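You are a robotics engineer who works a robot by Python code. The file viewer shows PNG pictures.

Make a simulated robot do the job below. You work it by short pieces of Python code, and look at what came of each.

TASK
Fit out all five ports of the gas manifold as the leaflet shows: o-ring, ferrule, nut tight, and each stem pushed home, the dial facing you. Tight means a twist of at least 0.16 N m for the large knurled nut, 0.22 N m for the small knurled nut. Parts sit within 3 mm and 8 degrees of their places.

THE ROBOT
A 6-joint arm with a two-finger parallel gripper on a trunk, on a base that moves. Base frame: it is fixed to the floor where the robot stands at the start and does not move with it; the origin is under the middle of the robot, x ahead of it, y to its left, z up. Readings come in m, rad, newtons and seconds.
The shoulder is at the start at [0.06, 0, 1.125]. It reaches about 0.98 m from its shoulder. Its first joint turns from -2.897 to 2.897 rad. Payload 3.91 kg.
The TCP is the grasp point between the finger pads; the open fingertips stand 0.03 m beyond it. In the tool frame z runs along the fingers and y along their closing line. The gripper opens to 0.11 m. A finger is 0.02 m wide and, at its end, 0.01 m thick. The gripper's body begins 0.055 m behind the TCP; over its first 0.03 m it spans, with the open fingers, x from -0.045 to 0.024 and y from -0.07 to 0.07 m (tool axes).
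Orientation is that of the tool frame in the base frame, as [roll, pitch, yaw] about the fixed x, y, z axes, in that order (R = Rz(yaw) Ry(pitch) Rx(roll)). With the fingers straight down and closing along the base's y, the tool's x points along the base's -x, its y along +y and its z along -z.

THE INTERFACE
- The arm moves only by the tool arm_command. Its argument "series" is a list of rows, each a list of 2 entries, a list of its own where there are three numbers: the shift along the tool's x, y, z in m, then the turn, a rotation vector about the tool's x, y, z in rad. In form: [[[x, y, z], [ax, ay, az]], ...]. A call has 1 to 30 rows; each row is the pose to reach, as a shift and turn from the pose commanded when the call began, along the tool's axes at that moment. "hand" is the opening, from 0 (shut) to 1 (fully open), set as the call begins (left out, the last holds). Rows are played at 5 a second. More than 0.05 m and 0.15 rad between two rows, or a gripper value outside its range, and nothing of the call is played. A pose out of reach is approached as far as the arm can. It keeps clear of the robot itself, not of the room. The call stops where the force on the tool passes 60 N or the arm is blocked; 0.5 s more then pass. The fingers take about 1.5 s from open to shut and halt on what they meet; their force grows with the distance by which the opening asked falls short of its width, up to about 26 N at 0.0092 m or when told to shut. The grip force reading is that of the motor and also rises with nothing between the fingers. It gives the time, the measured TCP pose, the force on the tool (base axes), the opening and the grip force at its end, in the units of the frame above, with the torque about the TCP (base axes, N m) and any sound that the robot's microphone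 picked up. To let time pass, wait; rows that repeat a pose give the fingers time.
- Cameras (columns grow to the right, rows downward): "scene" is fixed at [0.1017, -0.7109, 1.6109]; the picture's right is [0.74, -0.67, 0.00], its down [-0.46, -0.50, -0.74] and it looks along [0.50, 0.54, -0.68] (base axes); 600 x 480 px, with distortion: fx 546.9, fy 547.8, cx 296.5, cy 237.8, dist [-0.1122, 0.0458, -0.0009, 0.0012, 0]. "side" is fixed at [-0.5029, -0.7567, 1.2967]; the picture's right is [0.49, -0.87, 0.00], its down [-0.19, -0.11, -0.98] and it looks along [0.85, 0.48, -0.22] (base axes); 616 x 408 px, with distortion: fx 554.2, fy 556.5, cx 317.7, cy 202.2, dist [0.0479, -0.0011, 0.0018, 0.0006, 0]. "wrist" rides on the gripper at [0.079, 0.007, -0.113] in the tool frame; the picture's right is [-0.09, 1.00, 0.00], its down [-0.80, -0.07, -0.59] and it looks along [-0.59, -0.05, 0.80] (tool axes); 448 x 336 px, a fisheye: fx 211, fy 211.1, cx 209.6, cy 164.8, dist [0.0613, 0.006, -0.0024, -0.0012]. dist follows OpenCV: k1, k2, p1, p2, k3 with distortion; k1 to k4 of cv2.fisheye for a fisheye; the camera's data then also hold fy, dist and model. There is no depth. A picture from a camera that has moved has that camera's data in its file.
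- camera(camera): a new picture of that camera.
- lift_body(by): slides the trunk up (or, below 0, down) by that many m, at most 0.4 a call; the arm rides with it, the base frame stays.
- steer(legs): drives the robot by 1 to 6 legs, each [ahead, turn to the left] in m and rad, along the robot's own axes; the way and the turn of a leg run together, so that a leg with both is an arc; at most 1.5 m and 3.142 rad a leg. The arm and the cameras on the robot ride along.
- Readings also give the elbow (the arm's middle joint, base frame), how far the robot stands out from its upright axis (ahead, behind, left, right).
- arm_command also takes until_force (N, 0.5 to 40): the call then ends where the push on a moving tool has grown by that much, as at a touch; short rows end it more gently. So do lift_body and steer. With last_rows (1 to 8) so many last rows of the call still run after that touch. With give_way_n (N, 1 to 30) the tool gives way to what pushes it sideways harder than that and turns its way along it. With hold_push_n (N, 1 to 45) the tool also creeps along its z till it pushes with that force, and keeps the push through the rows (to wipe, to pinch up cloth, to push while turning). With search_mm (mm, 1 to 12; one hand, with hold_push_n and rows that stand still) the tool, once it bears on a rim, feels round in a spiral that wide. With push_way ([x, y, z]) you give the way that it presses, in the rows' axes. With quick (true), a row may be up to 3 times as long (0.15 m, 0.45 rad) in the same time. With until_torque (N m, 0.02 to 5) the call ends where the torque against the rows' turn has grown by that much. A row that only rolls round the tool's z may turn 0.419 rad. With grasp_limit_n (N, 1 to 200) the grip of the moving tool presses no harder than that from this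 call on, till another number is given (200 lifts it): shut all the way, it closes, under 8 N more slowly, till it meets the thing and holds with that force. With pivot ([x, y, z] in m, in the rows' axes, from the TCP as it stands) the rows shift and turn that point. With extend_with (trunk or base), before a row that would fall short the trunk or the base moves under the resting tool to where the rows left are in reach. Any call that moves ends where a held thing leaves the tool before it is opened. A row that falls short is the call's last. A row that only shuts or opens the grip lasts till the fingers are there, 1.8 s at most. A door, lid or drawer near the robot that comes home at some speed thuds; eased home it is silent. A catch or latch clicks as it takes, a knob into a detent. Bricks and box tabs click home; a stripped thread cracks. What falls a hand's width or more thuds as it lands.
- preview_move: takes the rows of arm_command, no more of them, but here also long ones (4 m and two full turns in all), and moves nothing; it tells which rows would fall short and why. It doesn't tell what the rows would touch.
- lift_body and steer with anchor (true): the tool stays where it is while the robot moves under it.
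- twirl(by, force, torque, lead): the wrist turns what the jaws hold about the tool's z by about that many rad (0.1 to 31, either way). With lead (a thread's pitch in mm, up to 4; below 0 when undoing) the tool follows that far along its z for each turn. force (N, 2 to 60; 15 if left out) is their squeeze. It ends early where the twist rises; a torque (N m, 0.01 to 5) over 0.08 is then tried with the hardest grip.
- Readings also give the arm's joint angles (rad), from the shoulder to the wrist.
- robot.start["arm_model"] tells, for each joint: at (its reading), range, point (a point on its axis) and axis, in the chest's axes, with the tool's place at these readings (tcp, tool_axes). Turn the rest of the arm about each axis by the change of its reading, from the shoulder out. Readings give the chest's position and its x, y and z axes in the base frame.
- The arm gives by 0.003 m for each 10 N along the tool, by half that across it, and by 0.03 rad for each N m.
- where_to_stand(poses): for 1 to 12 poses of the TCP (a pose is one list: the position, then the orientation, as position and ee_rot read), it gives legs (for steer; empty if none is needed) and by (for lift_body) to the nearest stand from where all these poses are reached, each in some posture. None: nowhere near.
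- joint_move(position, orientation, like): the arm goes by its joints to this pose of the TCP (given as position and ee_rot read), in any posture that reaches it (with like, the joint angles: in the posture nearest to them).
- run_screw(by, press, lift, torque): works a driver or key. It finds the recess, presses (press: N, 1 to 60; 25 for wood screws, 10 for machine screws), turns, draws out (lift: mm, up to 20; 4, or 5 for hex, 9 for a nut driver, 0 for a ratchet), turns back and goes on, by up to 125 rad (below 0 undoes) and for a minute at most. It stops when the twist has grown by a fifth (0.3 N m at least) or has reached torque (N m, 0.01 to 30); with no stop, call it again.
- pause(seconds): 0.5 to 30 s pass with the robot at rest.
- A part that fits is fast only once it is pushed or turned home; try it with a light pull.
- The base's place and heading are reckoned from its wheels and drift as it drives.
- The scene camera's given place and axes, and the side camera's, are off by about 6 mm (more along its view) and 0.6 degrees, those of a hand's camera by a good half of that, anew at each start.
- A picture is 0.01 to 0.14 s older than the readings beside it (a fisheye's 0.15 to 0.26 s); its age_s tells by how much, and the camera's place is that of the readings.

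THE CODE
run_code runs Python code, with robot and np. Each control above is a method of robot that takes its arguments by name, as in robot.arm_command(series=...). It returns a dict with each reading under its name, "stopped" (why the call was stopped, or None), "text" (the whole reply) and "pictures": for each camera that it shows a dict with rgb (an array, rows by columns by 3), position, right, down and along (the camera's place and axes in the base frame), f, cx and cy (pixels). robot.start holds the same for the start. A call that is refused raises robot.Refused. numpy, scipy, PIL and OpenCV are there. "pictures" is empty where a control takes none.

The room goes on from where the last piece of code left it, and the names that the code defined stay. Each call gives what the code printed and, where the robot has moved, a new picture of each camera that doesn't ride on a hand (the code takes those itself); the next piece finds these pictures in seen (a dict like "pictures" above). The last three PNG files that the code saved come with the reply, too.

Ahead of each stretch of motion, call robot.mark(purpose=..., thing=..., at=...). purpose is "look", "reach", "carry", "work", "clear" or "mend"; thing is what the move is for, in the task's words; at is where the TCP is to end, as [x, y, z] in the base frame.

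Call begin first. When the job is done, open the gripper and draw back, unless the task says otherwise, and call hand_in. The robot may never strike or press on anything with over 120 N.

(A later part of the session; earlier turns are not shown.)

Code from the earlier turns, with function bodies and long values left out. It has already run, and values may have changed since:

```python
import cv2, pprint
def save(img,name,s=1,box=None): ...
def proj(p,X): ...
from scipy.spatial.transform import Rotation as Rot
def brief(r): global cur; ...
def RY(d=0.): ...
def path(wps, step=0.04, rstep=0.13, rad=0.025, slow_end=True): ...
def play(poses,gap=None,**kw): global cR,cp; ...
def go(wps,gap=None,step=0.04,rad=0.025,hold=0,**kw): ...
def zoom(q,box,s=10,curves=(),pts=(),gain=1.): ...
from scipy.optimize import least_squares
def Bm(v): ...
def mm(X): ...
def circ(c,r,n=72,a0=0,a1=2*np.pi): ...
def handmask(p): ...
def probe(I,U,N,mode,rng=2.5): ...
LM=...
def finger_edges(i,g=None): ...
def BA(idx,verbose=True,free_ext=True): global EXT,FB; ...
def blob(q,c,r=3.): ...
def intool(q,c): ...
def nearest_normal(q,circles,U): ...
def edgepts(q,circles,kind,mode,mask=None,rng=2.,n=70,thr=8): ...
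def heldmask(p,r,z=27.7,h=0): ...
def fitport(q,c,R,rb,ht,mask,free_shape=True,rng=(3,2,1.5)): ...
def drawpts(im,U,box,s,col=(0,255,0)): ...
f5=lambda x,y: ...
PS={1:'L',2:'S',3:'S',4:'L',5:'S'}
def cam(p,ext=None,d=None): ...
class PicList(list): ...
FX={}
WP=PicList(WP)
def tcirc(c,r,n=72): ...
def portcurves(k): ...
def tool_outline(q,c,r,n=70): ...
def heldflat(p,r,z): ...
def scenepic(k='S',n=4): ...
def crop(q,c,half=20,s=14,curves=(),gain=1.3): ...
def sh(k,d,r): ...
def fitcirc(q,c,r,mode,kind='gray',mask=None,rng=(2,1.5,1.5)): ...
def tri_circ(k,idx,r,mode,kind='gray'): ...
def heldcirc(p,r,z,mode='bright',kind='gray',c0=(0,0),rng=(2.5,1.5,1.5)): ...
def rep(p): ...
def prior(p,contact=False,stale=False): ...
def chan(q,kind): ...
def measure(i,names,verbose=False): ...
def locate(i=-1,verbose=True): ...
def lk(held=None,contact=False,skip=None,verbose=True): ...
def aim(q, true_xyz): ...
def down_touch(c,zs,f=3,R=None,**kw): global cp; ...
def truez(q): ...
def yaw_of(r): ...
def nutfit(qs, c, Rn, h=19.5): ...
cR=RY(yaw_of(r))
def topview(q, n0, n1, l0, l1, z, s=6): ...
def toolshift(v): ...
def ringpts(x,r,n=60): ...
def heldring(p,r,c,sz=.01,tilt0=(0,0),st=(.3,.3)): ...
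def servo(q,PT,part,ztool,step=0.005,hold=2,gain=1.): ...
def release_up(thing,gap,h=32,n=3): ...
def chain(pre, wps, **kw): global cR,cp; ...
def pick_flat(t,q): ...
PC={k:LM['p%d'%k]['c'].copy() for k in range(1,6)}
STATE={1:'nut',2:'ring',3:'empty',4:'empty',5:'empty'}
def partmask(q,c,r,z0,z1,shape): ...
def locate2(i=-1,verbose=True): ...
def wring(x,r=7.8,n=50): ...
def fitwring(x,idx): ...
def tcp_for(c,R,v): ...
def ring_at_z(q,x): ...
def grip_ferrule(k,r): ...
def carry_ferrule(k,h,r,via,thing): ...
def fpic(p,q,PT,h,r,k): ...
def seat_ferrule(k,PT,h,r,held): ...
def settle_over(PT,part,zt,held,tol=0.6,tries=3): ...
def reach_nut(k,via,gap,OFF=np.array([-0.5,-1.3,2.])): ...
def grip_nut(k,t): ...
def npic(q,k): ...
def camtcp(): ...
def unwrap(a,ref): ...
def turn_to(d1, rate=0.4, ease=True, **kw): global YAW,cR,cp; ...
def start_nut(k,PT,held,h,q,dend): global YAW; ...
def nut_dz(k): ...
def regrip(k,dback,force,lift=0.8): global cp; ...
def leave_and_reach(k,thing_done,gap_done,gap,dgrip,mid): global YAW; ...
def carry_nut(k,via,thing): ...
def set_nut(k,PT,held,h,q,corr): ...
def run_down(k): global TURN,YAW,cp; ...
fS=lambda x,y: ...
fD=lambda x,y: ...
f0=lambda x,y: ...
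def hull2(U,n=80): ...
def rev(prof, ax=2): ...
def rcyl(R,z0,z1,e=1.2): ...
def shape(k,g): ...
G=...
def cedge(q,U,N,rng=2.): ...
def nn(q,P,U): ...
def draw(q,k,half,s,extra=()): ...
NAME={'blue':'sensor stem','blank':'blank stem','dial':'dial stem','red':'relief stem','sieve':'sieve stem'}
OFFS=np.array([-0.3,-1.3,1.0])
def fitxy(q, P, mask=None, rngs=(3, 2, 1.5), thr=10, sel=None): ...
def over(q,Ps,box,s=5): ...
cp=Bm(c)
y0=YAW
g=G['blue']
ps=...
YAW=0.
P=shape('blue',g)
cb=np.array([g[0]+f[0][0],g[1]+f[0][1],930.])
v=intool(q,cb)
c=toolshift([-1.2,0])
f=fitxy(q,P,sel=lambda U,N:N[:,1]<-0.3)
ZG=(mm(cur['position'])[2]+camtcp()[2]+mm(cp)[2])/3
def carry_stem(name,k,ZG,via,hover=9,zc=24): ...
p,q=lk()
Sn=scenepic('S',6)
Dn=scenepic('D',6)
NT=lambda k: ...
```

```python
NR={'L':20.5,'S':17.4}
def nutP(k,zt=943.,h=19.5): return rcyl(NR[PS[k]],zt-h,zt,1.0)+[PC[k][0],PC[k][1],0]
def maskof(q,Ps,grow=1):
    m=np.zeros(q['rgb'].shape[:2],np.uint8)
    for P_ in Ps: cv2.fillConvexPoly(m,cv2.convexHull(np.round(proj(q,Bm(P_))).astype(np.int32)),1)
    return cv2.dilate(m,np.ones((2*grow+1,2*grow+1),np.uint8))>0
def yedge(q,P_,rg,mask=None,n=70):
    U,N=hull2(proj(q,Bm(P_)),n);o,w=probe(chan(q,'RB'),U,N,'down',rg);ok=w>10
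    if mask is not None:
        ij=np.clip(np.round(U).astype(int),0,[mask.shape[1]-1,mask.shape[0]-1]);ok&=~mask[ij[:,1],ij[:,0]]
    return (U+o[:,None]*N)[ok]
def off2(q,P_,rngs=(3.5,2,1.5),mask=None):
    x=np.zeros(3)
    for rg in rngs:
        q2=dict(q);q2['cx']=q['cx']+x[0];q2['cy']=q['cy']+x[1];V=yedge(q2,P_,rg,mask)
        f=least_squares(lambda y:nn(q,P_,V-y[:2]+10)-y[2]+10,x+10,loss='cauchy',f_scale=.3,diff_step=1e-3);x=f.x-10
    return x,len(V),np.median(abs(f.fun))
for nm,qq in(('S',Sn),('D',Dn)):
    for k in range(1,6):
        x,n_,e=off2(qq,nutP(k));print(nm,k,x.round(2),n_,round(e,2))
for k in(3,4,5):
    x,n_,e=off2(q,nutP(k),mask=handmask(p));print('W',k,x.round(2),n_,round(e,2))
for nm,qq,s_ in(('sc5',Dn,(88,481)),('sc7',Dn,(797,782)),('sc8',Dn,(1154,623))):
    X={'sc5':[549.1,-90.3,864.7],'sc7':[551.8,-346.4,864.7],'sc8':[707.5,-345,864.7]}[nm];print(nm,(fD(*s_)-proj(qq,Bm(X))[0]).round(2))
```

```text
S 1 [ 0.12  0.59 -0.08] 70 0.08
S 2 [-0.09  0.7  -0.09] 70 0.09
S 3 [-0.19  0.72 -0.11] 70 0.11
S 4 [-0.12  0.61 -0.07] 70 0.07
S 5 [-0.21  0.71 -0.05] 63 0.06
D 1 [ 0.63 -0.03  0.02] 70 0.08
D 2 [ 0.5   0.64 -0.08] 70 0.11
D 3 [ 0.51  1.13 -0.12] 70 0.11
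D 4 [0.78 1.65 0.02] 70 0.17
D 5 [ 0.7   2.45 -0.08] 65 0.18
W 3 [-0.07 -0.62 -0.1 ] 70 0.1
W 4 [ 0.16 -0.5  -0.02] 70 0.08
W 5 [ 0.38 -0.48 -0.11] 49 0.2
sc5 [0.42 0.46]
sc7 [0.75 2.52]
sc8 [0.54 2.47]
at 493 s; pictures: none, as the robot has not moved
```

```python
ZN=941.8
# --- side camera pose from nuts, screws and standing stems
E=[]
for k in range(1,6):
    x,_,_=off2(Dn,nutP(k,ZN));q2=dict(Dn);q2['cx']=Dn['cx']+x[0];q2['cy']=Dn['cy']+x[1];E.append((nutP(k,ZN),yedge(q2,nutP(k,ZN),1.5)))
SC={'sc5':([549.1,-90.3,864.7],(88,481)),'sc7':([551.8,-346.4,864.7],(797,782)),'sc8':([707.5,-345,864.7],(1154,623))}
d0=FX['D']['d'].copy()
def camD(d): 
    q_=cam(FX['D'],None,d);q_['rgb']=Dn['rgb'];q_['f32']=Dn['f32'];return q_
def res(x):
    q_=camD(d0+(x-100)/1000)
    return np.concatenate([nn(q_,P_,V)*.4 for P_,V in E]+[(proj(q_,Bm(X))[0]-fD(*s_))*2 for X,s_ in SC.values()]+[(x[:3]-100)/15,(x[3:]-100)/30])
f=least_squares(res,np.zeros(6)+100,loss='soft_l1',diff_step=1e-3);print((f.x-100).round(1),f.fun[-12:-6].round(2))
FX['D']['d']=d0+(f.x-100)/1000;Dn=camD(FX['D']['d'])
for k in range(1,6): print(k,off2(Dn,nutP(k,ZN))[0].round(2),off2(Sn,nutP(k,ZN))[0].round(2))
for k in(3,4,5): print('W',k,off2(q,nutP(k,ZN),mask=handmask(p))[0].round(2))
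# --- held stem
def posed(Ploc,x):
    # x: tip n,l,z and lean (mm per m) along n and l
    R=Rot.from_rotvec([-x[4]/1000,x[3]/1000,0]).as_matrix();return Ploc@R.T+x[:3]
def local(k): return shape(k,G[k])-[G[k][0],G[k][1],864.5]
G['blue'][2]=15.6
x0=np.array([802.3,-167.7,952.3,7,1.])
shaft=rev([(6.3,0),(6.3,40)])
def ov(qq,x,name,half,s,c):
    u=np.round(proj(qq,Bm(c))[0]).astype(int)
    return over(qq,[(posed(local(name),x),(0,255,0)),(posed(shaft,x),(255,0,0)),(nutP(5,ZN),(0,255,255))],(u[0]-half,u[1]-half,u[0]+half,u[1]+half),s)
save(np.hstack([ov(Sn,x0,'blue',36,9,NT(5)+[0,0,40]),ov(Dn,x0,'blue',36,9,NT(5)+[0,0,40])]),'b.png')
save(ov(q,x0,'blue',55,8,NT(5)+[0,0,50]),'a.png')
```

```text
[ -4.6   7.9   8.  -13.8  -5.7  -1.8] [ 0.12  0.13 -0.19 -0.06 -0.31  0.42]
1 [ 0.15 -0.21 -0.  ] [ 0.17  0.13 -0.07]
2 [-0.04  0.03 -0.1 ] [-0.03  0.24 -0.08]
3 [-0.08  0.07 -0.13] [-0.1   0.25 -0.11]
4 [ 0.09  0.09 -0.01] [-0.02  0.13 -0.06]
5 [-0.03  0.34 -0.1 ] [-0.08  0.23 -0.04]
W 3 [ 0.47 -0.28 -0.05]
W 4 [ 0.52 -0.14  0.06]
W 5 [ 0.38 -0.1  -0.02]
at 493 s; pictures: b.png, a.png
```

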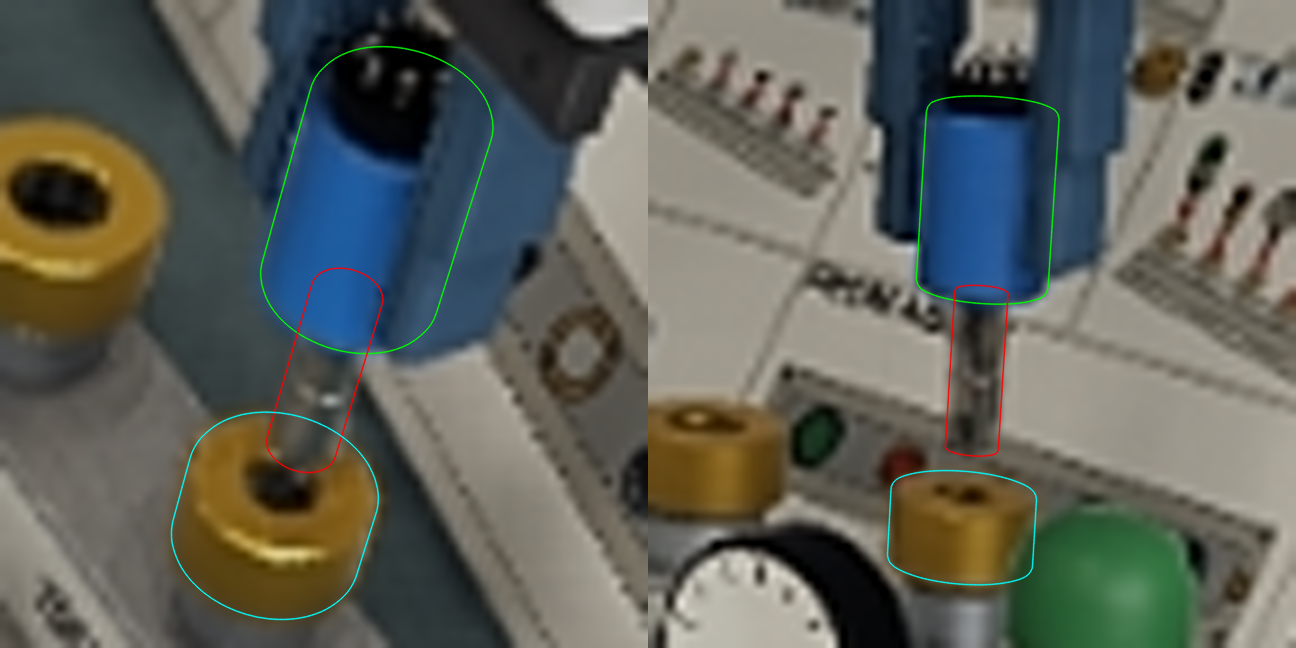

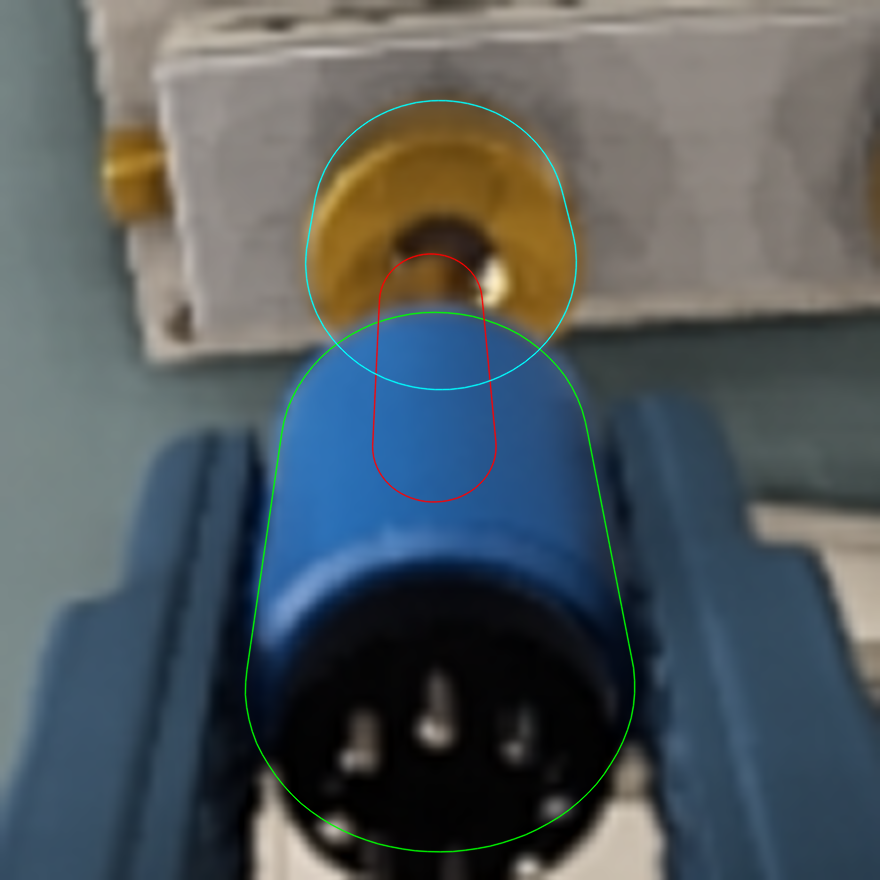

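```python
def relocN(i=-1,ks=None,mask=None):
    # wrist pose from the nuts' outlines plus screws and the readings
    i=i%len(WP);p=WP[i];m=handmask(p) if mask is None else (mask|handmask(p))
    for rg in(2,1.5):
        q=cam(p);E=[]
        for k in ks:
            u=proj(q,Bm(PC[k]))[0]
            if not(30<u[0]<400 and 10<u[1]<175): continue
            V=yedge(q,nutP(k,ZN),rg,m)
            if len(V)>15: E.append((nutP(k,ZN),V))
        kk=[k for k in p['obs'] if LM[k]['t']=='blob'];X=Bm(np.array([LM[k]['c'] for k in kk]).reshape(-1,3));U0=np.array([p['obs'][k][0] for k in kk]).reshape(-1,2)
        def res(x):
            d=x-100;q=cam(p,None,d/1000);return np.concatenate([nn(q,P_,V)/.7 for P_,V in E]+[((proj(q,X)-U0)/.5).ravel() if kk else [],(d-p['d0'])/p['sig']])
        f=least_squares(res,p['d']*1000+100,loss='soft_l1',diff_step=1e-3);p['d']=(f.x-100)/1000
    q=cam(p);print('  relocN d',(p['d']*1000).round(2),[len(V) for _,V in E],'TCP',mm(q['tp']).round(2));return q
q=relocN(-1,[3,4,5],maskof(q,[posed(local('blue'),x0)],2))
def fitheld(parts,views,x0,sig,rngs=(2,1.5,1.5)):
    # parts: [(points, {view: selector})]
    x=x0.copy();b=np.zeros(len(views))
    for rg in rngs:
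        E=[]
        for P_,sels in parts:
            for v,sel in sels.items():
                qq=views[v];U,N=hull2(proj(qq,Bm(posed(P_,x))),110);o,w=cedge(qq,U,N,rg);ok=(w>5)&sel(U,N,qq);E.append((P_,v,(U+o[:,None]*N)[ok]))
        E=[e for e in E if len(e[2])>2]
        def res(y):
            y=y-1000;return np.concatenate([(nn(views[v],posed(P_,y[:5]),V)-y[5+j])/1. for j,(P_,v,V) in enumerate(E)]+[(y[:5]-x0)/sig,y[5:]/.25])
        f=least_squares(res,np.r_[x,np.zeros(len(E))]+1000,loss='cauchy',f_scale=.6,diff_step=5e-5);x=f.x[:5]-1000
    print('  held',x.round(2),[(v,len(V),round(b_-1000,2)) for (P_,v,V),b_ in zip(E,f.x[5:])]);return x,E
def updir(qq,c):
    d=proj(qq,Bm(c+[0,0,5]))[0]-proj(qq,Bm(c))[0];return d/np.linalg.norm(d)
cc=NT(5)+[0,0,30]
def sides(z0,z1,cxy):
    def sel(U,N,qq):
        a=proj(qq,Bm([*cxy,z0]))[0];b=proj(qq,Bm([*cxy,z1]))[0];d=(b-a);L=np.linalg.norm(d);d/=L;t=(U-a)@d
        return (abs(N@d)<.25)&(t>0)&(t<L)
    return sel
lowleft=lambda U,N,qq:(N@updir(qq,cc)<.2)&(N[:,0]<.25)
views={'S':Sn,'D':Dn,'W':q}
x,E=fitheld([(local('blue'),{'S':lowleft,'D':lowleft,'W':lambda U,N,qq:(N[:,1]<-0.15)}),(shaft,{'S':sides(955,977,x0[:2]),'D':sides(955,988,x0[:2])})],views,x0,np.array([1.5,1.5,1.5,12,8]))
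print('tip - hole',(x[:2]-PC[5][:2]).round(2))
save(np.hstack([ov(Sn,x,'blue',36,9,NT(5)+[0,0,40]),ov(Dn,x,'blue',36,9,NT(5)+[0,0,40])]),'b.png')
save(ov(q,x,'blue',55,8,NT(5)+[0,0,50]),'a.png')
```

```text
relocN d [ 1.58 -0.14  0.1  -0.85  7.31 -0.23] [70, 70, 48] TCP [ 803.27 -167.7  1032.61]
  held [ 802.86 -167.86  952.96  -15.82    2.74] [('S', 48, np.float64(-0.04)), ('D', 51, np.float64(0.06)), ('W', 45, np.float64(0.57)), ('S', 33, np.float64(0.08)), ('D', 67, np.float64(-0.21))]
tip - hole [ 0.87 -1.6 ]
at 493 s; pictures: b.png, a.png
```

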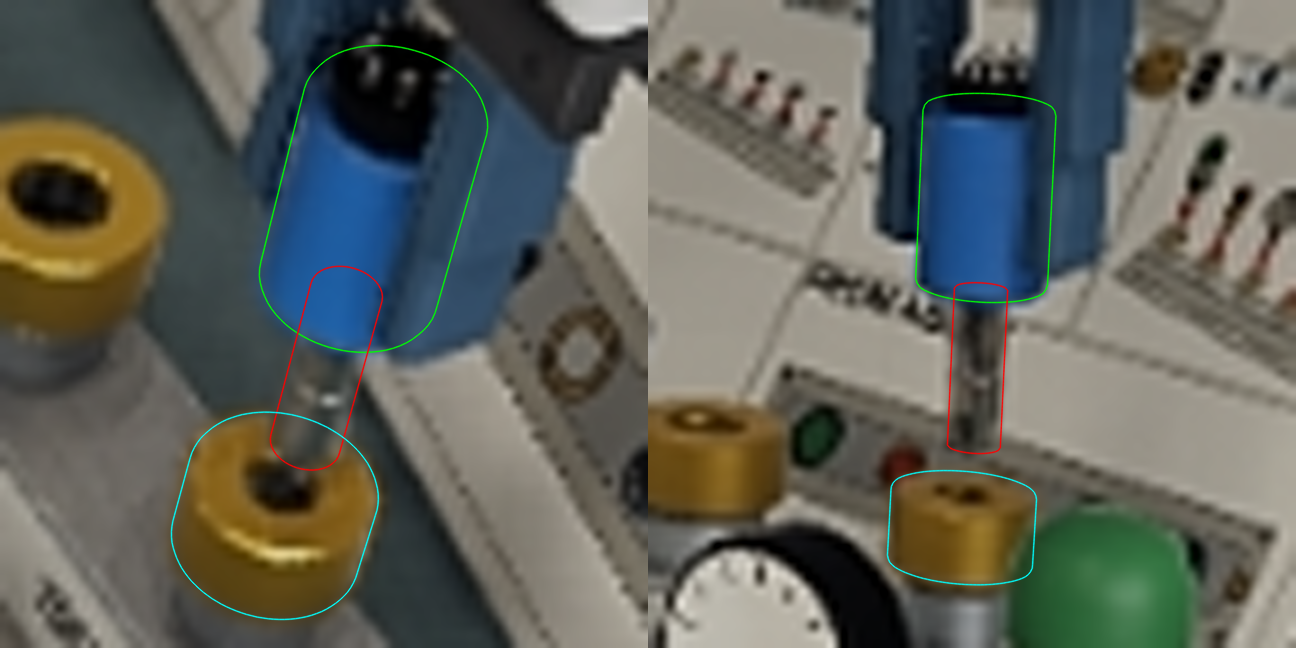

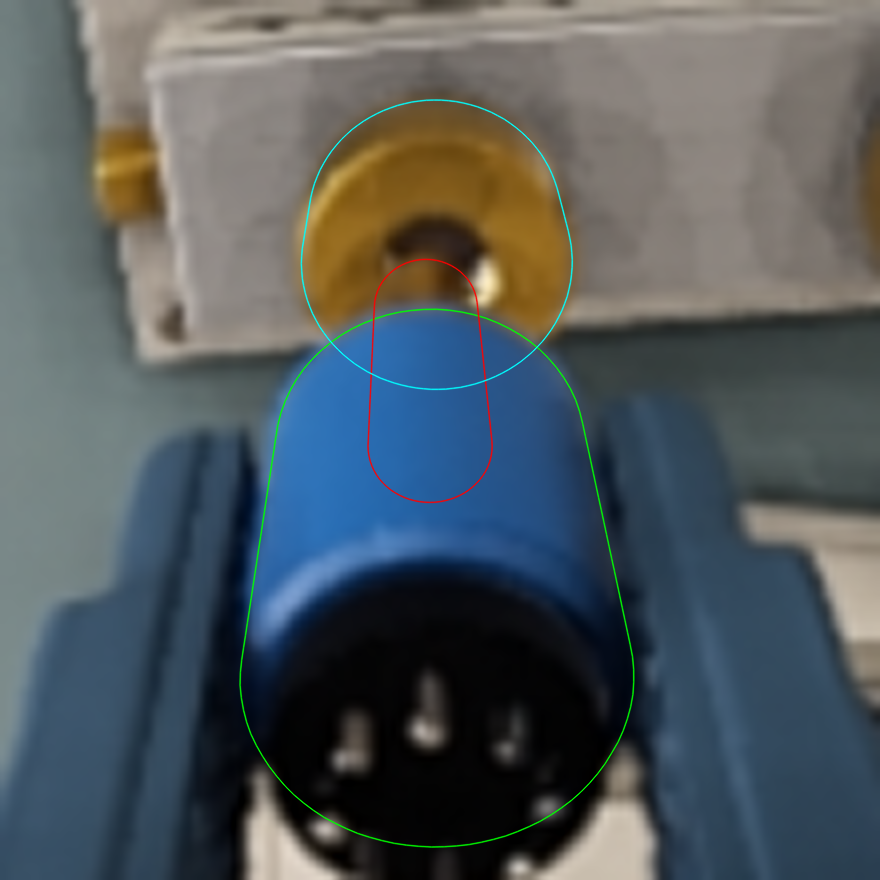

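```python
robot.mark(purpose='work',thing=NAME['blue'],at=Bm([*PC[5][:2],992]).tolist())
e=PC[5][:2]-x[:2];c=mm(cp)+[e[0]*.9,e[1]*.9,-(x[2]-ZN-2.5)]
go([(Bm(c),cR.copy())],step=0.005,hold=2)
def measure_held(name,k,x0,zs,shaft_,sig=np.array([1.5,1.5,1.5,8,6]),contact=False,wsel=None,fsel=None,ks=None):
    global p,q,Sn,Dn,views,cc
    p,q=lk(verbose=False,contact=contact);Sn=scenepic('S',8);Dn=scenepic('D',8)
    q=relocN(-1,ks or [j for j in(k-2,k-1,k,k+1,k+2) if 1<=j<=5 and STATE[j]=='nut'],maskof(q,[posed(local(name),x0),posed(shaft_,x0)],2))
    views={'S':Sn,'D':Dn,'W':q};cc=NT(k)+[0,0,30]
    x,E=fitheld([(local(name),{'S':fsel or lowleft,'D':fsel or lowleft,'W':wsel or (lambda U,N,qq:(N[:,1]<-0.15))}),(shaft_,{'S':sides(x0[2]+zs[0],x0[2]+zs[1],x0[:2]),'D':sides(x0[2]+zs[0],x0[2]+zs[2],x0[:2])})],views,x0,sig)
    print('  tip - hole',(x[:2]-PC[k][:2]).round(2),'height',round(x[2]-ZN,1))
    def ov(qq,half,s,c):
        u=np.round(proj(qq,Bm(c))[0]).astype(int)
        return over(qq,[(posed(local(name),x),(0,255,0)),(posed(shaft_,x),(255,0,0)),(nutP(k,ZN),(0,255,255))],(u[0]-half,u[1]-half,u[0]+half,u[1]+half),s)
    save(np.hstack([ov(Sn,36,7,NT(k)+[0,0,35]),ov(Dn,36,7,NT(k)+[0,0,35]),ov(q,63,4,NT(k)+[0,0,35])]),'a.png')
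    return x
x1=x+[e[0]*.9,e[1]*.9,-(x[2]-ZN-2.5),0,0]
x=measure_held('blue',5,x1,(6,24,35),shaft)
```

```text
clock:493.9 | position:[0.6874, -0.4444, 1.0228] | ee_rot:[3.141, -0.007, 2.783] | wrist_force:[-0.2, 0.2, -1.3] | ft_torque:[-0.01, -0.01, 0.0] | finger_gap:0.0311 | gripper_force:25.6 | stopped:None
   >> mean force: [0.47, 0.2, -0.83] / joints allow a turn about the tool's z of: [3.316, -2.618]
   bench cmd [ 800.9 -166.1 1023.8] meas-cmd [ 1.1  2.5 -1. ] rot [-0.6  7.  -2. ]
pic 104 cam in cmd tool [  77.1    8.2 -111.5] in meas tool [  79.     6.  -111.9] [-0.4789 -0.522   1.5982]
  relocN d [ 1.78 -0.16 -0.89  0.34  5.76  0.13] [70, 70, 45] TCP [ 802.69 -166.28 1022.96]
  held [ 801.72 -166.39  944.24  -15.11    3.3 ] [('S', 47, np.float64(0.12)), ('D', 51, np.float64(0.03)), ('W', 48, np.float64(0.39)), ('S', 27, np.float64(0.03)), ('D', 59, np.float64(-0.28))]
  tip - hole [-0.27 -0.13] height 2.4
at 494 s; pictures: scene, side, a.png
```

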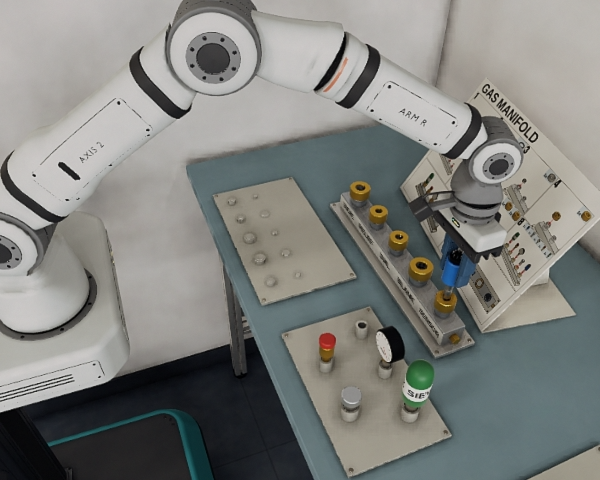

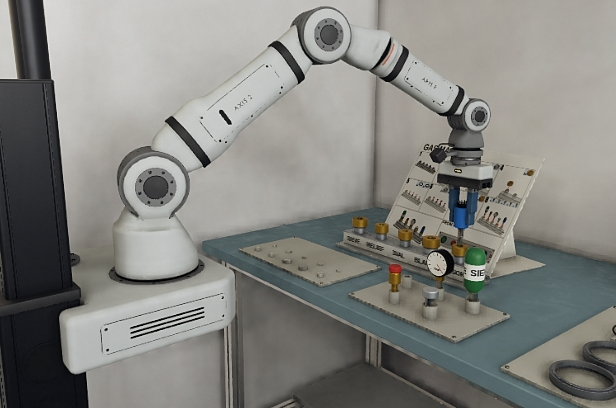

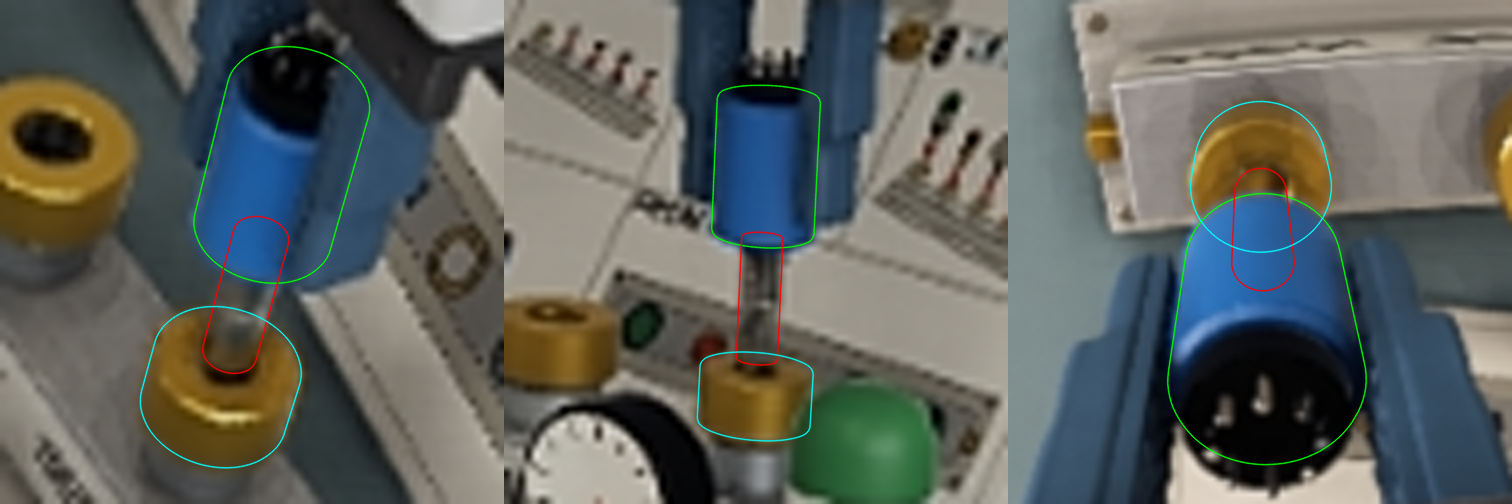

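```python
c0=mm(cp);tip0=x[2];zc0=q['tp'][2]*1000
r=down_touch(c0+[0.2,0.1,0],[1.5,3,4.5,6.5,9,12,15,18,21,24,27,30,33,36,39,42],6)
print('tip depth below nut top',ZN-(tip0-(c0[2]-mm(cp)[2])), r['wrist_force'])
```

```text
clock:496.5 | position:[0.6885, -0.4439, 1.0056] | ee_rot:[-3.138, -0.001, 2.783] | wrist_force:[0.1, 0.0, -0.9] | ft_torque:[-0.01, -0.04, 0.0] | finger_gap:0.0311 | gripper_force:25.8 | stopped:stopped in row 10: the force on the tool changed by as much as was asked; the commanded pose now lies on the row's line, as far along as the tool got
   >> joints allow a turn about the tool's z of: [3.316, -2.618] / stopped in row 10: the force on the tool changed by as much as was asked; the commanded pose now lies on the row's line, as far along as the tool got
   (cmd pose now unknown: resync)
   bench cmd [ 802.9 -162.8 1005.6] meas-cmd [0. 0. 0.] rot [ 3.6  1.  -2. ]
   touch; cmd [ 801.1 -166.  1005.9]
tip depth below nut top 15.52071576622177 [0.1, 0.0, -0.9]
at 496 s; pictures: scene, side
```

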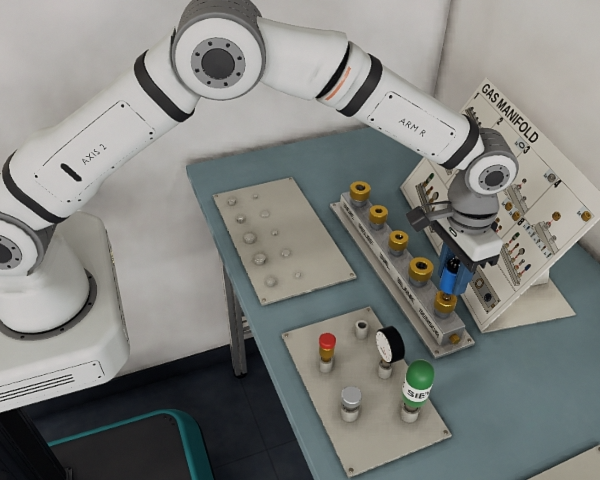

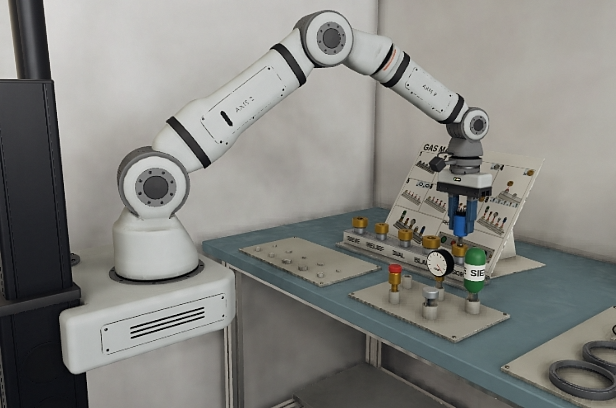

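```python
c1=mm(cp)
r=down_touch(c1,list(np.arange(2,33,2.)),28)
print('tip depth',ZN-(tip0-(c0[2]-mm(r['position'])[2])), r['wrist_force'])
x2=x.copy();x2[2]=tip0-(c0[2]-mm(cp)[2])
x3=measure_held('blue',5,x2,(32,33,38),shaft,contact=True)
```

```text
clock:499.9 | position:[0.6872, -0.4459, 0.9831] | ee_rot:[-3.14, -0.001, 2.783] | wrist_force:[1.0, -1.2, 16.0] | ft_torque:[-0.02, -0.07, 0.0] | finger_gap:0.0311 | gripper_force:25.7 | stopped:None
   >> joints allow a turn about the tool's z of: [3.316, -2.618] / heard: snap
   bench cmd [ 801.1 -166.   973.9] meas-cmd [1.3 0.9 9.2] rot [ 1.6  1.  -2. ]
tip depth 38.30982019398493 [1.0, -1.2, 16.0]
pic 105 cam in cmd tool [  77.3    7.7 -121.9] in meas tool [  78.7    6.8 -112.6] [-0.4787 -0.5258  1.5972]
  relocN d [ 1.86  0.12  8.97 -1.83  2.    0.61] [70, 70, 18] TCP [ 802.97 -165.9   982.86]
  held [ 801.97 -166.34  899.72  -14.07    4.6 ] [('S', 47, np.float64(0.01)), ('D', 51, np.float64(-0.07)), ('W', 64, np.float64(0.33)), ('D', 6, np.float64(0.92))]
  tip - hole [-0.02 -0.07] height -42.1
at 500 s; pictures: scene, side, a.png
```

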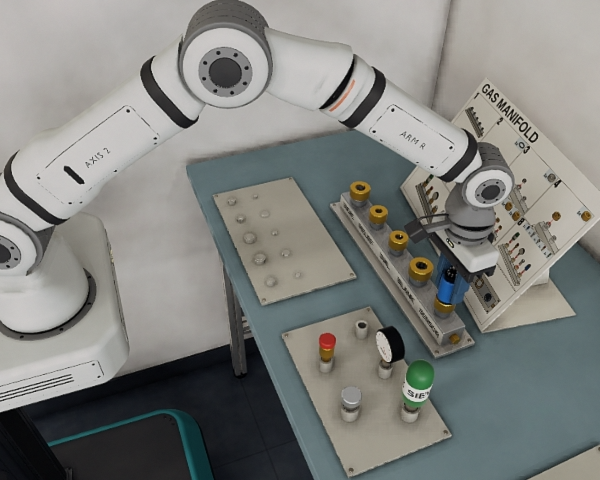

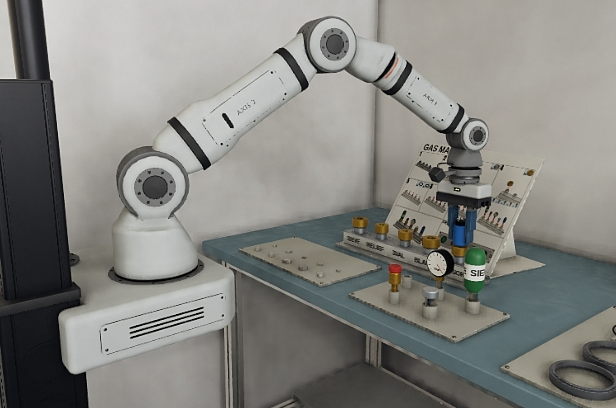

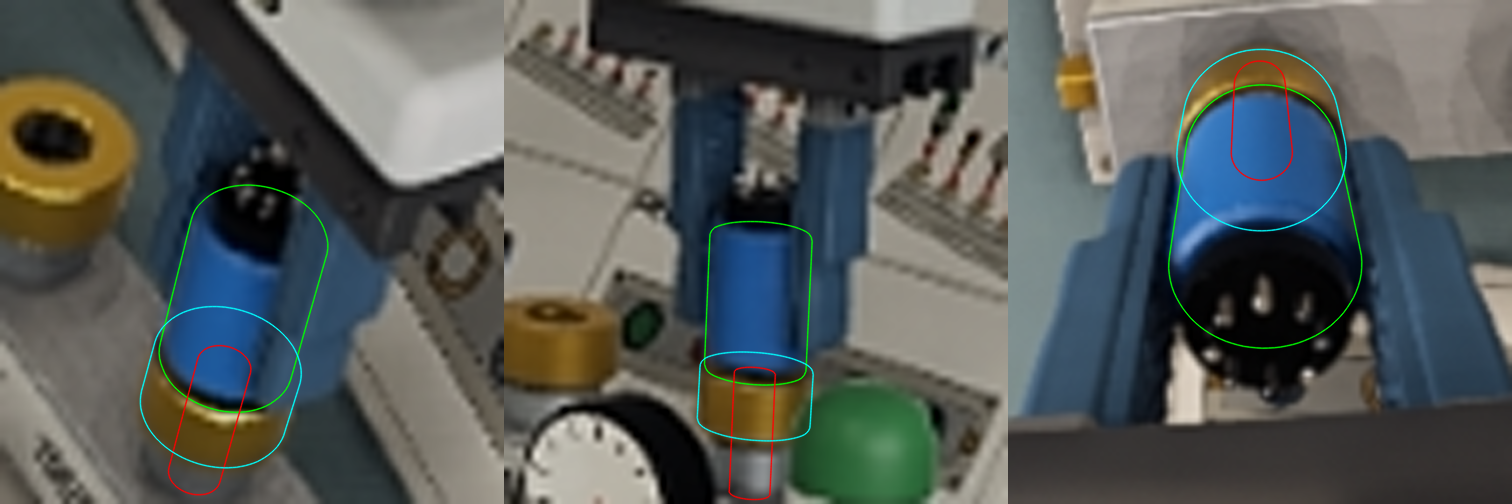

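```python
x2[2]=904;x3=measure_held('blue',5,x2,(32,33,38),shaft,contact=True)
save(np.hstack([zoom(cam(WP[j]),np.array([160,70,280,200]),5) for j in(104,105)]),'b.png')
save(np.hstack([crop(Sn,NT(5)+[0,0,10],24,12),crop(Dn,NT(5)+[0,0,10],24,12)]),'c.png')
```

```text
pic 106 cam in cmd tool [  77.3    7.7 -121.9] in meas tool [  78.7    6.8 -112.6] [-0.4787 -0.5258  1.5972]
  relocN d [ 1.86  0.1   9.03 -1.93  2.    0.74] [70, 70, 28] TCP [ 802.97 -165.92  982.92]
  held [ 803.98 -166.21  900.27  -16.22    4.56] [('S', 47, np.float64(0.66)), ('D', 51, np.float64(0.33)), ('W', 46, np.float64(0.61)), ('D', 7, np.float64(-0.0))]
  tip - hole [1.99 0.06] height -41.5
at 500 s; pictures: a.png, b.png, c.png
```

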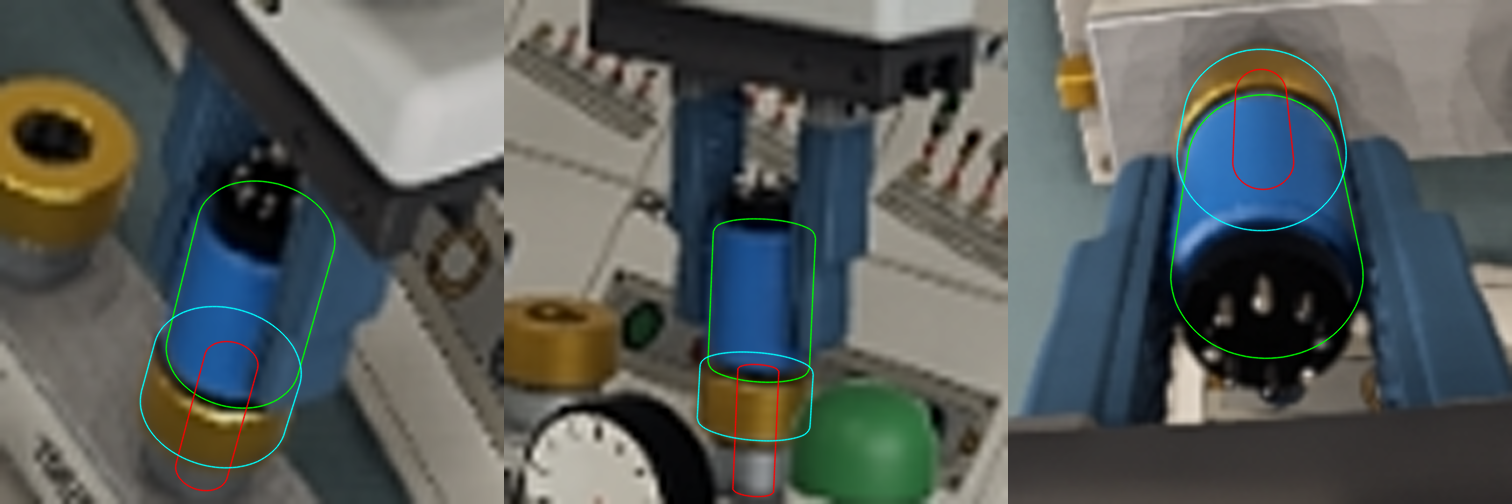

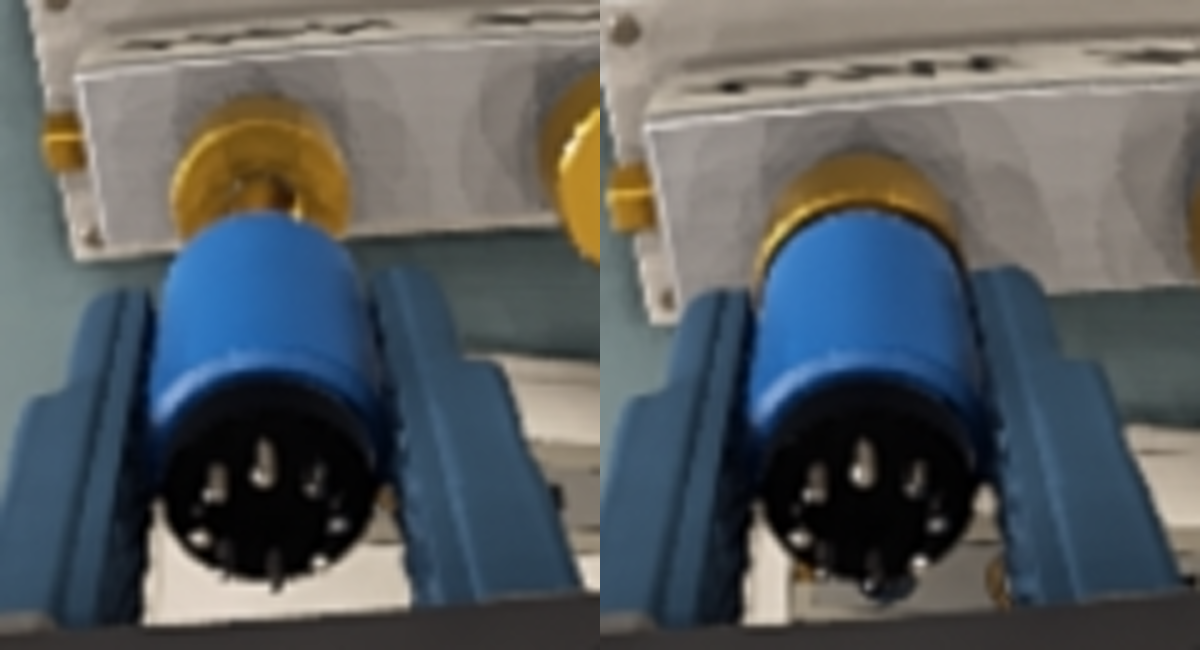

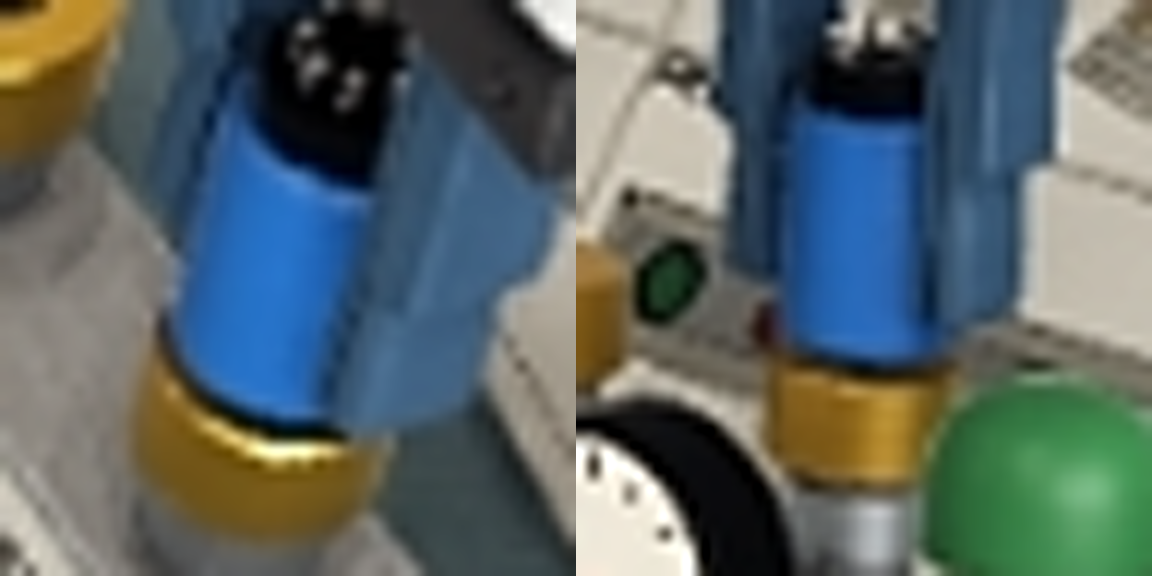

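```python
c2=mm(cp)
r=play([(Bm(c2-[0,0,z]),cR) for z in(2,4,5,5,5)])
print(camtcp())
```

```text
clock:501.0 | position:[0.6874, -0.4451, 0.9821] | ee_rot:[-3.14, 0.003, 2.782] | wrist_force:[2.7, 0.6, 26.5] | ft_torque:[0.08, 0.01, 0.0] | finger_gap:0.0312 | gripper_force:26.0 | stopped:None
   >> mean force: [1.78, 1.23, 26.68] / joints allow a turn about the tool's z of: [3.316, -2.618]
   bench cmd [ 801.1 -166.   968.9] meas-cmd [ 1.2  1.7 13.2] rot [ 1.6 -3.  -1. ]
[ 801.595096   -164.99751993  981.29497751]
at 501 s; pictures: scene, side
```

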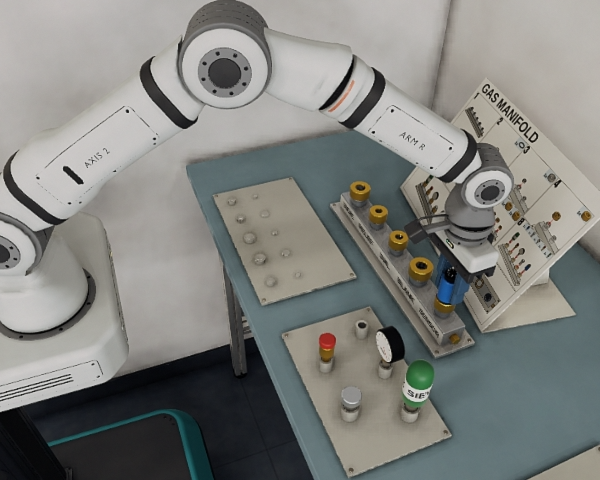

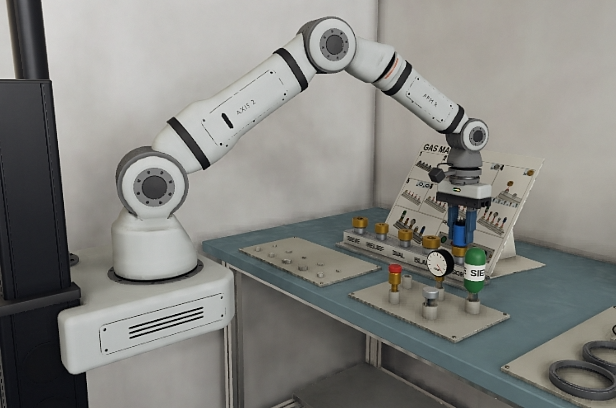

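```python
STATE[5]='stem'
def leave_stem(name,zfree,gap,zup,nxt,via,zpre,zgrip,gap2,yaw=0.):
    global cp
    c=mm(cp);robot.mark(purpose='clear',thing=NAME[name],at=Bm([c[0],c[1],zup]).tolist())
    play([(Bm([c[0],c[1],c[2]+(zfree-c[2])*a]),cR.copy()) for a in(.6,1.)])
    c=mm(cp);H=zup-c[2]
    n=int(np.ceil((H-16)/28))
    play([(cp.copy(),cR.copy())]*3+[(Bm(c+[0,0,z]),cR.copy()) for z in[4,16]+list(16+(H-16)*np.arange(1,n+1)/n)],gap=gap)
    if nxt is None: return
    g=G[nxt];robot.mark(purpose='reach',thing=NAME[nxt],at=Bm([g[0],g[1],zgrip]).tolist())
    ps=path([(Bm(w),RY(yaw)) for w in via[:-1]]+[(Bm([g[0],g[1],via[-1]]+OFFS),RY(yaw)),(Bm([g[0],g[1],zpre]+OFFS),RY(yaw))],rad=0.03,step=0.038)
    play(ps+[ps[-1]]*2,gap=gap2)
leave_stem('blue',981.0,0.046,1048,'blank',[[740,-185,1052],1025],962,936,0.046)
g=G['blank'];p,q=lk();P=shape('blank',g);f=fitxy(q,P,thr=6);print(f)
cb=np.array([g[0]+f[0][0],g[1]+f[0][1],912.]);print(intool(q,cb).round(2))
save(over(q,[(P,(255,0,0)),(P+[*f[0],0],(0,255,0))],(80,20,360,220),4),'a.png')
Sn=scenepic('S',6);Dn=scenepic('D',6)
save(np.hstack([crop(Sn,NT(5)+[0,0,20],30,10),crop(Dn,NT(5)+[0,0,20],30,10)]),'b.png')
```

```text
clock:501.7 | position:[0.6877, -0.4452, 0.9821] | ee_rot:[-3.14, -0.004, 2.781] | wrist_force:[1.4, -0.1, 2.2] | ft_torque:[-0.06, -0.15, 0.03] | finger_gap:0.0312 | gripper_force:26.1 | stopped:None
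   >> joints allow a turn about the tool's z of: [3.316, -2.618]
   bench cmd [ 801.1 -166.   981. ] meas-cmd [1.5 1.7 1.1] rot [ 1.6  4.  -0. ]
clock:504.0 | position:[0.6864, -0.4455, 1.0493] | ee_rot:[-3.138, -0.004, 2.781] | wrist_force:[-0.1, -0.2, 0.2] | ft_torque:[-0.01, 0.02, 0.02] | finger_gap:0.0464 | gripper_force:0.0 | stopped:None
   >> joints allow a turn about the tool's z of: [3.316, -2.618]
   bench cmd [ 801.1 -166.  1048. ] meas-cmd [0.4 1.  1.3] rot [ 3.6  4.  -0. ]
clock:506.4 | position:[0.4488, -0.4597, 0.9628] | ee_rot:[3.139, -0.006, 2.773] | wrist_force:[1.0, 0.1, -0.5] | ft_torque:[0.02, 0.01, 0.05] | finger_gap:0.0464 | gripper_force:0.0 | stopped:None
   >> mean force: [-0.31, -0.1, -0.04] / joints allow a turn about the tool's z of: [3.665, -2.269]
   bench cmd [ 585.  -265.1  963. ] meas-cmd [ 0.4  0.3 -0.2] rot [-2.6  6.  -4. ]
pic 107 cam in cmd tool [  76.7    7.8 -112.4] in meas tool [  77.7    8.1 -112.1] [-0.4795 -0.521   1.5945]
 pic 107 d [ 0.22 -0.19 -0.91  0.85  5.53  4.  ] prior [ 0.7  0.5 -0.1  1.5  5.5  3.8] ['sc1', 'sc5'] cost 3.1 TCP [ 585.22 -265.29  962.09]
(array([0.38792207, 1.48700257]), np.float64(0.45013722060423333), np.float64(0.2713747893514551), np.int64(82))
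[-0.76  2.93 50.09]
at 506 s; pictures: scene, side, a.png, b.png
```

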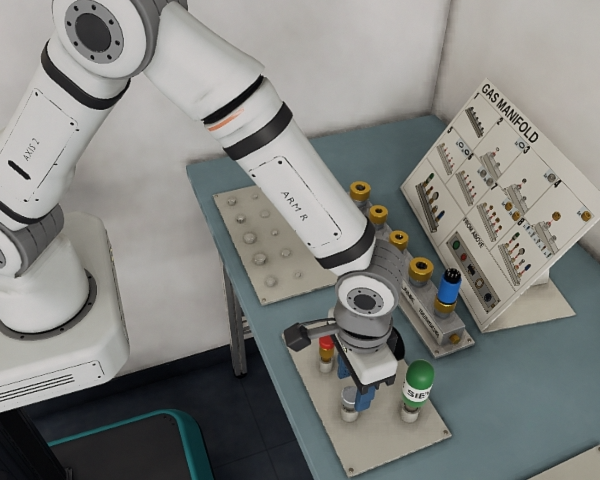

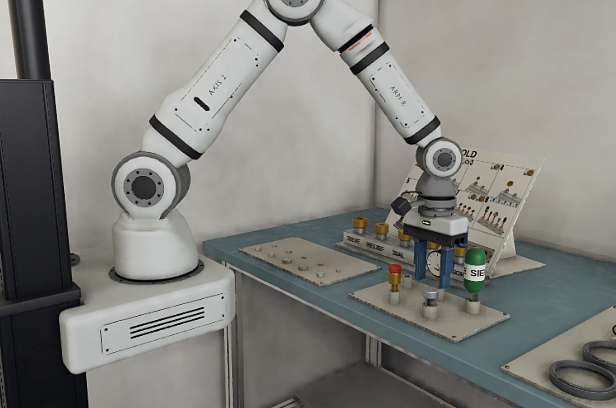

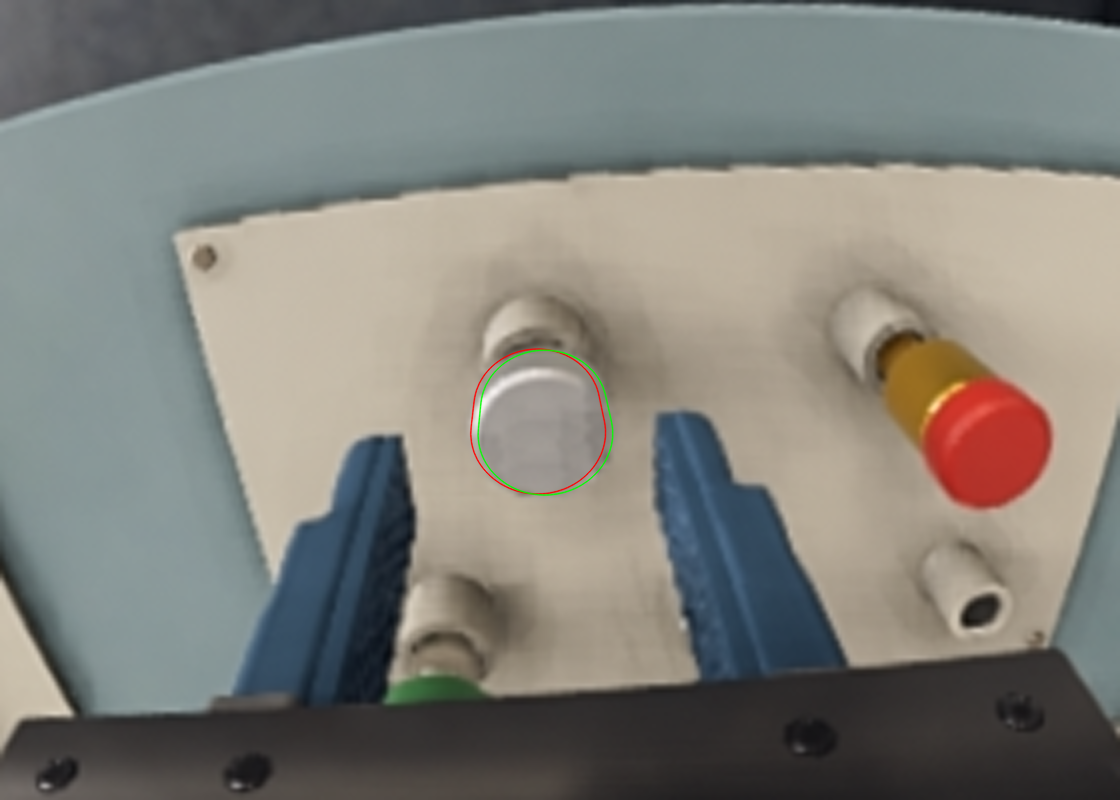

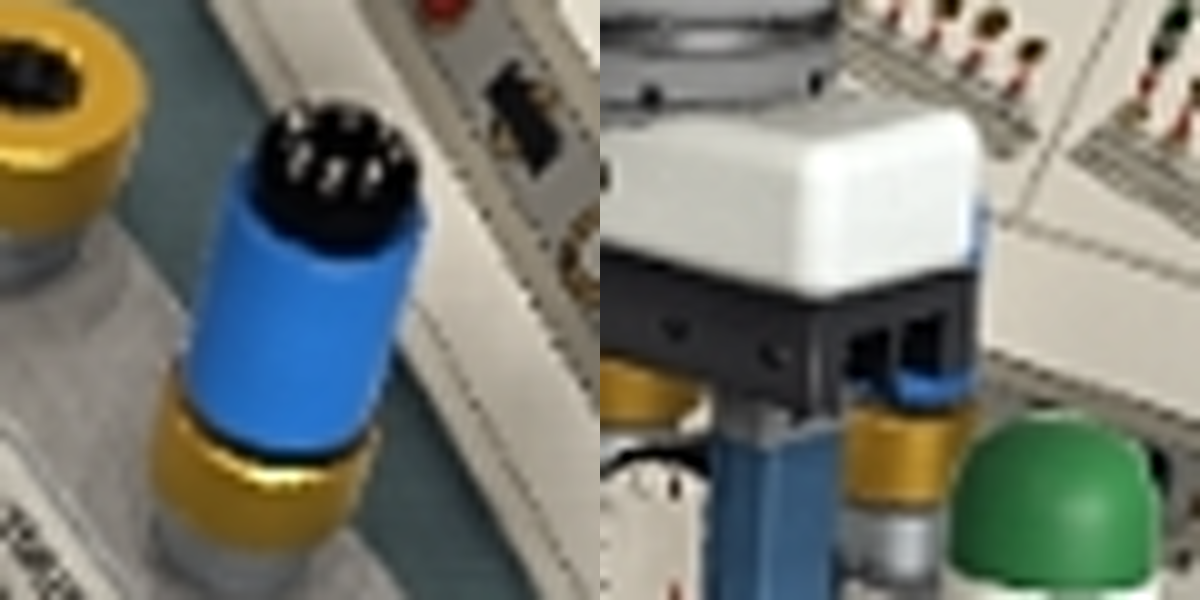

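```python
def descend_stem(name,q,f,zc,ztool,sel=None,thr=8,step=0.013):
    g=G[name];P=shape(name,g);v=intool(q,[g[0]+f[0][0],g[1]+f[0][1],zc])
    c=toolshift(v[:2]*.85);c[2]-=v[2]-ztool
    go([(Bm(c),cR.copy())],step=step,hold=2)
    p,q=lk();f=fitxy(q,P,sel=sel,thr=thr);v=intool(q,[g[0]+f[0][0],g[1]+f[0][1],zc]);print(f,v.round(2))
    save(over(q,[(P,(255,0,0)),(P+[*f[0],0],(0,255,0))],(100,40,340,220),4),'a.png');return p,q,f,v
p,q,f,v=descend_stem('blank',q,f,912.,24.,thr=6,step=0.01)
```

```text
clock:507.9 | position:[0.4501, -0.4565, 0.9379] | ee_rot:[3.14, -0.009, 2.772] | wrist_force:[-0.5, -0.8, 0.0] | ft_torque:[0.01, 0.03, 0.0] | finger_gap:0.0464 | gripper_force:0.0 | stopped:None
   >> mean force: [0.3, -0.46, -0.06] / joints allow a turn about the tool's z of: [3.665, -2.269]
   bench cmd [ 585.6 -262.6  936.9] meas-cmd [-0.2  1.3  1. ] rot [-1.6  9.  -3. ]
pic 108 cam in cmd tool [  78.3    7.3 -114. ] in meas tool [  79.     6.4 -112.3] [-0.4793 -0.5188  1.594 ]
(array([0.26071242, 1.19284019]), np.float64(0.6836540631007892), np.float64(0.26404832215752094), np.int64(90)) [-0.22 -0.71 25.69]
at 508 s; pictures: scene, side, a.png
```

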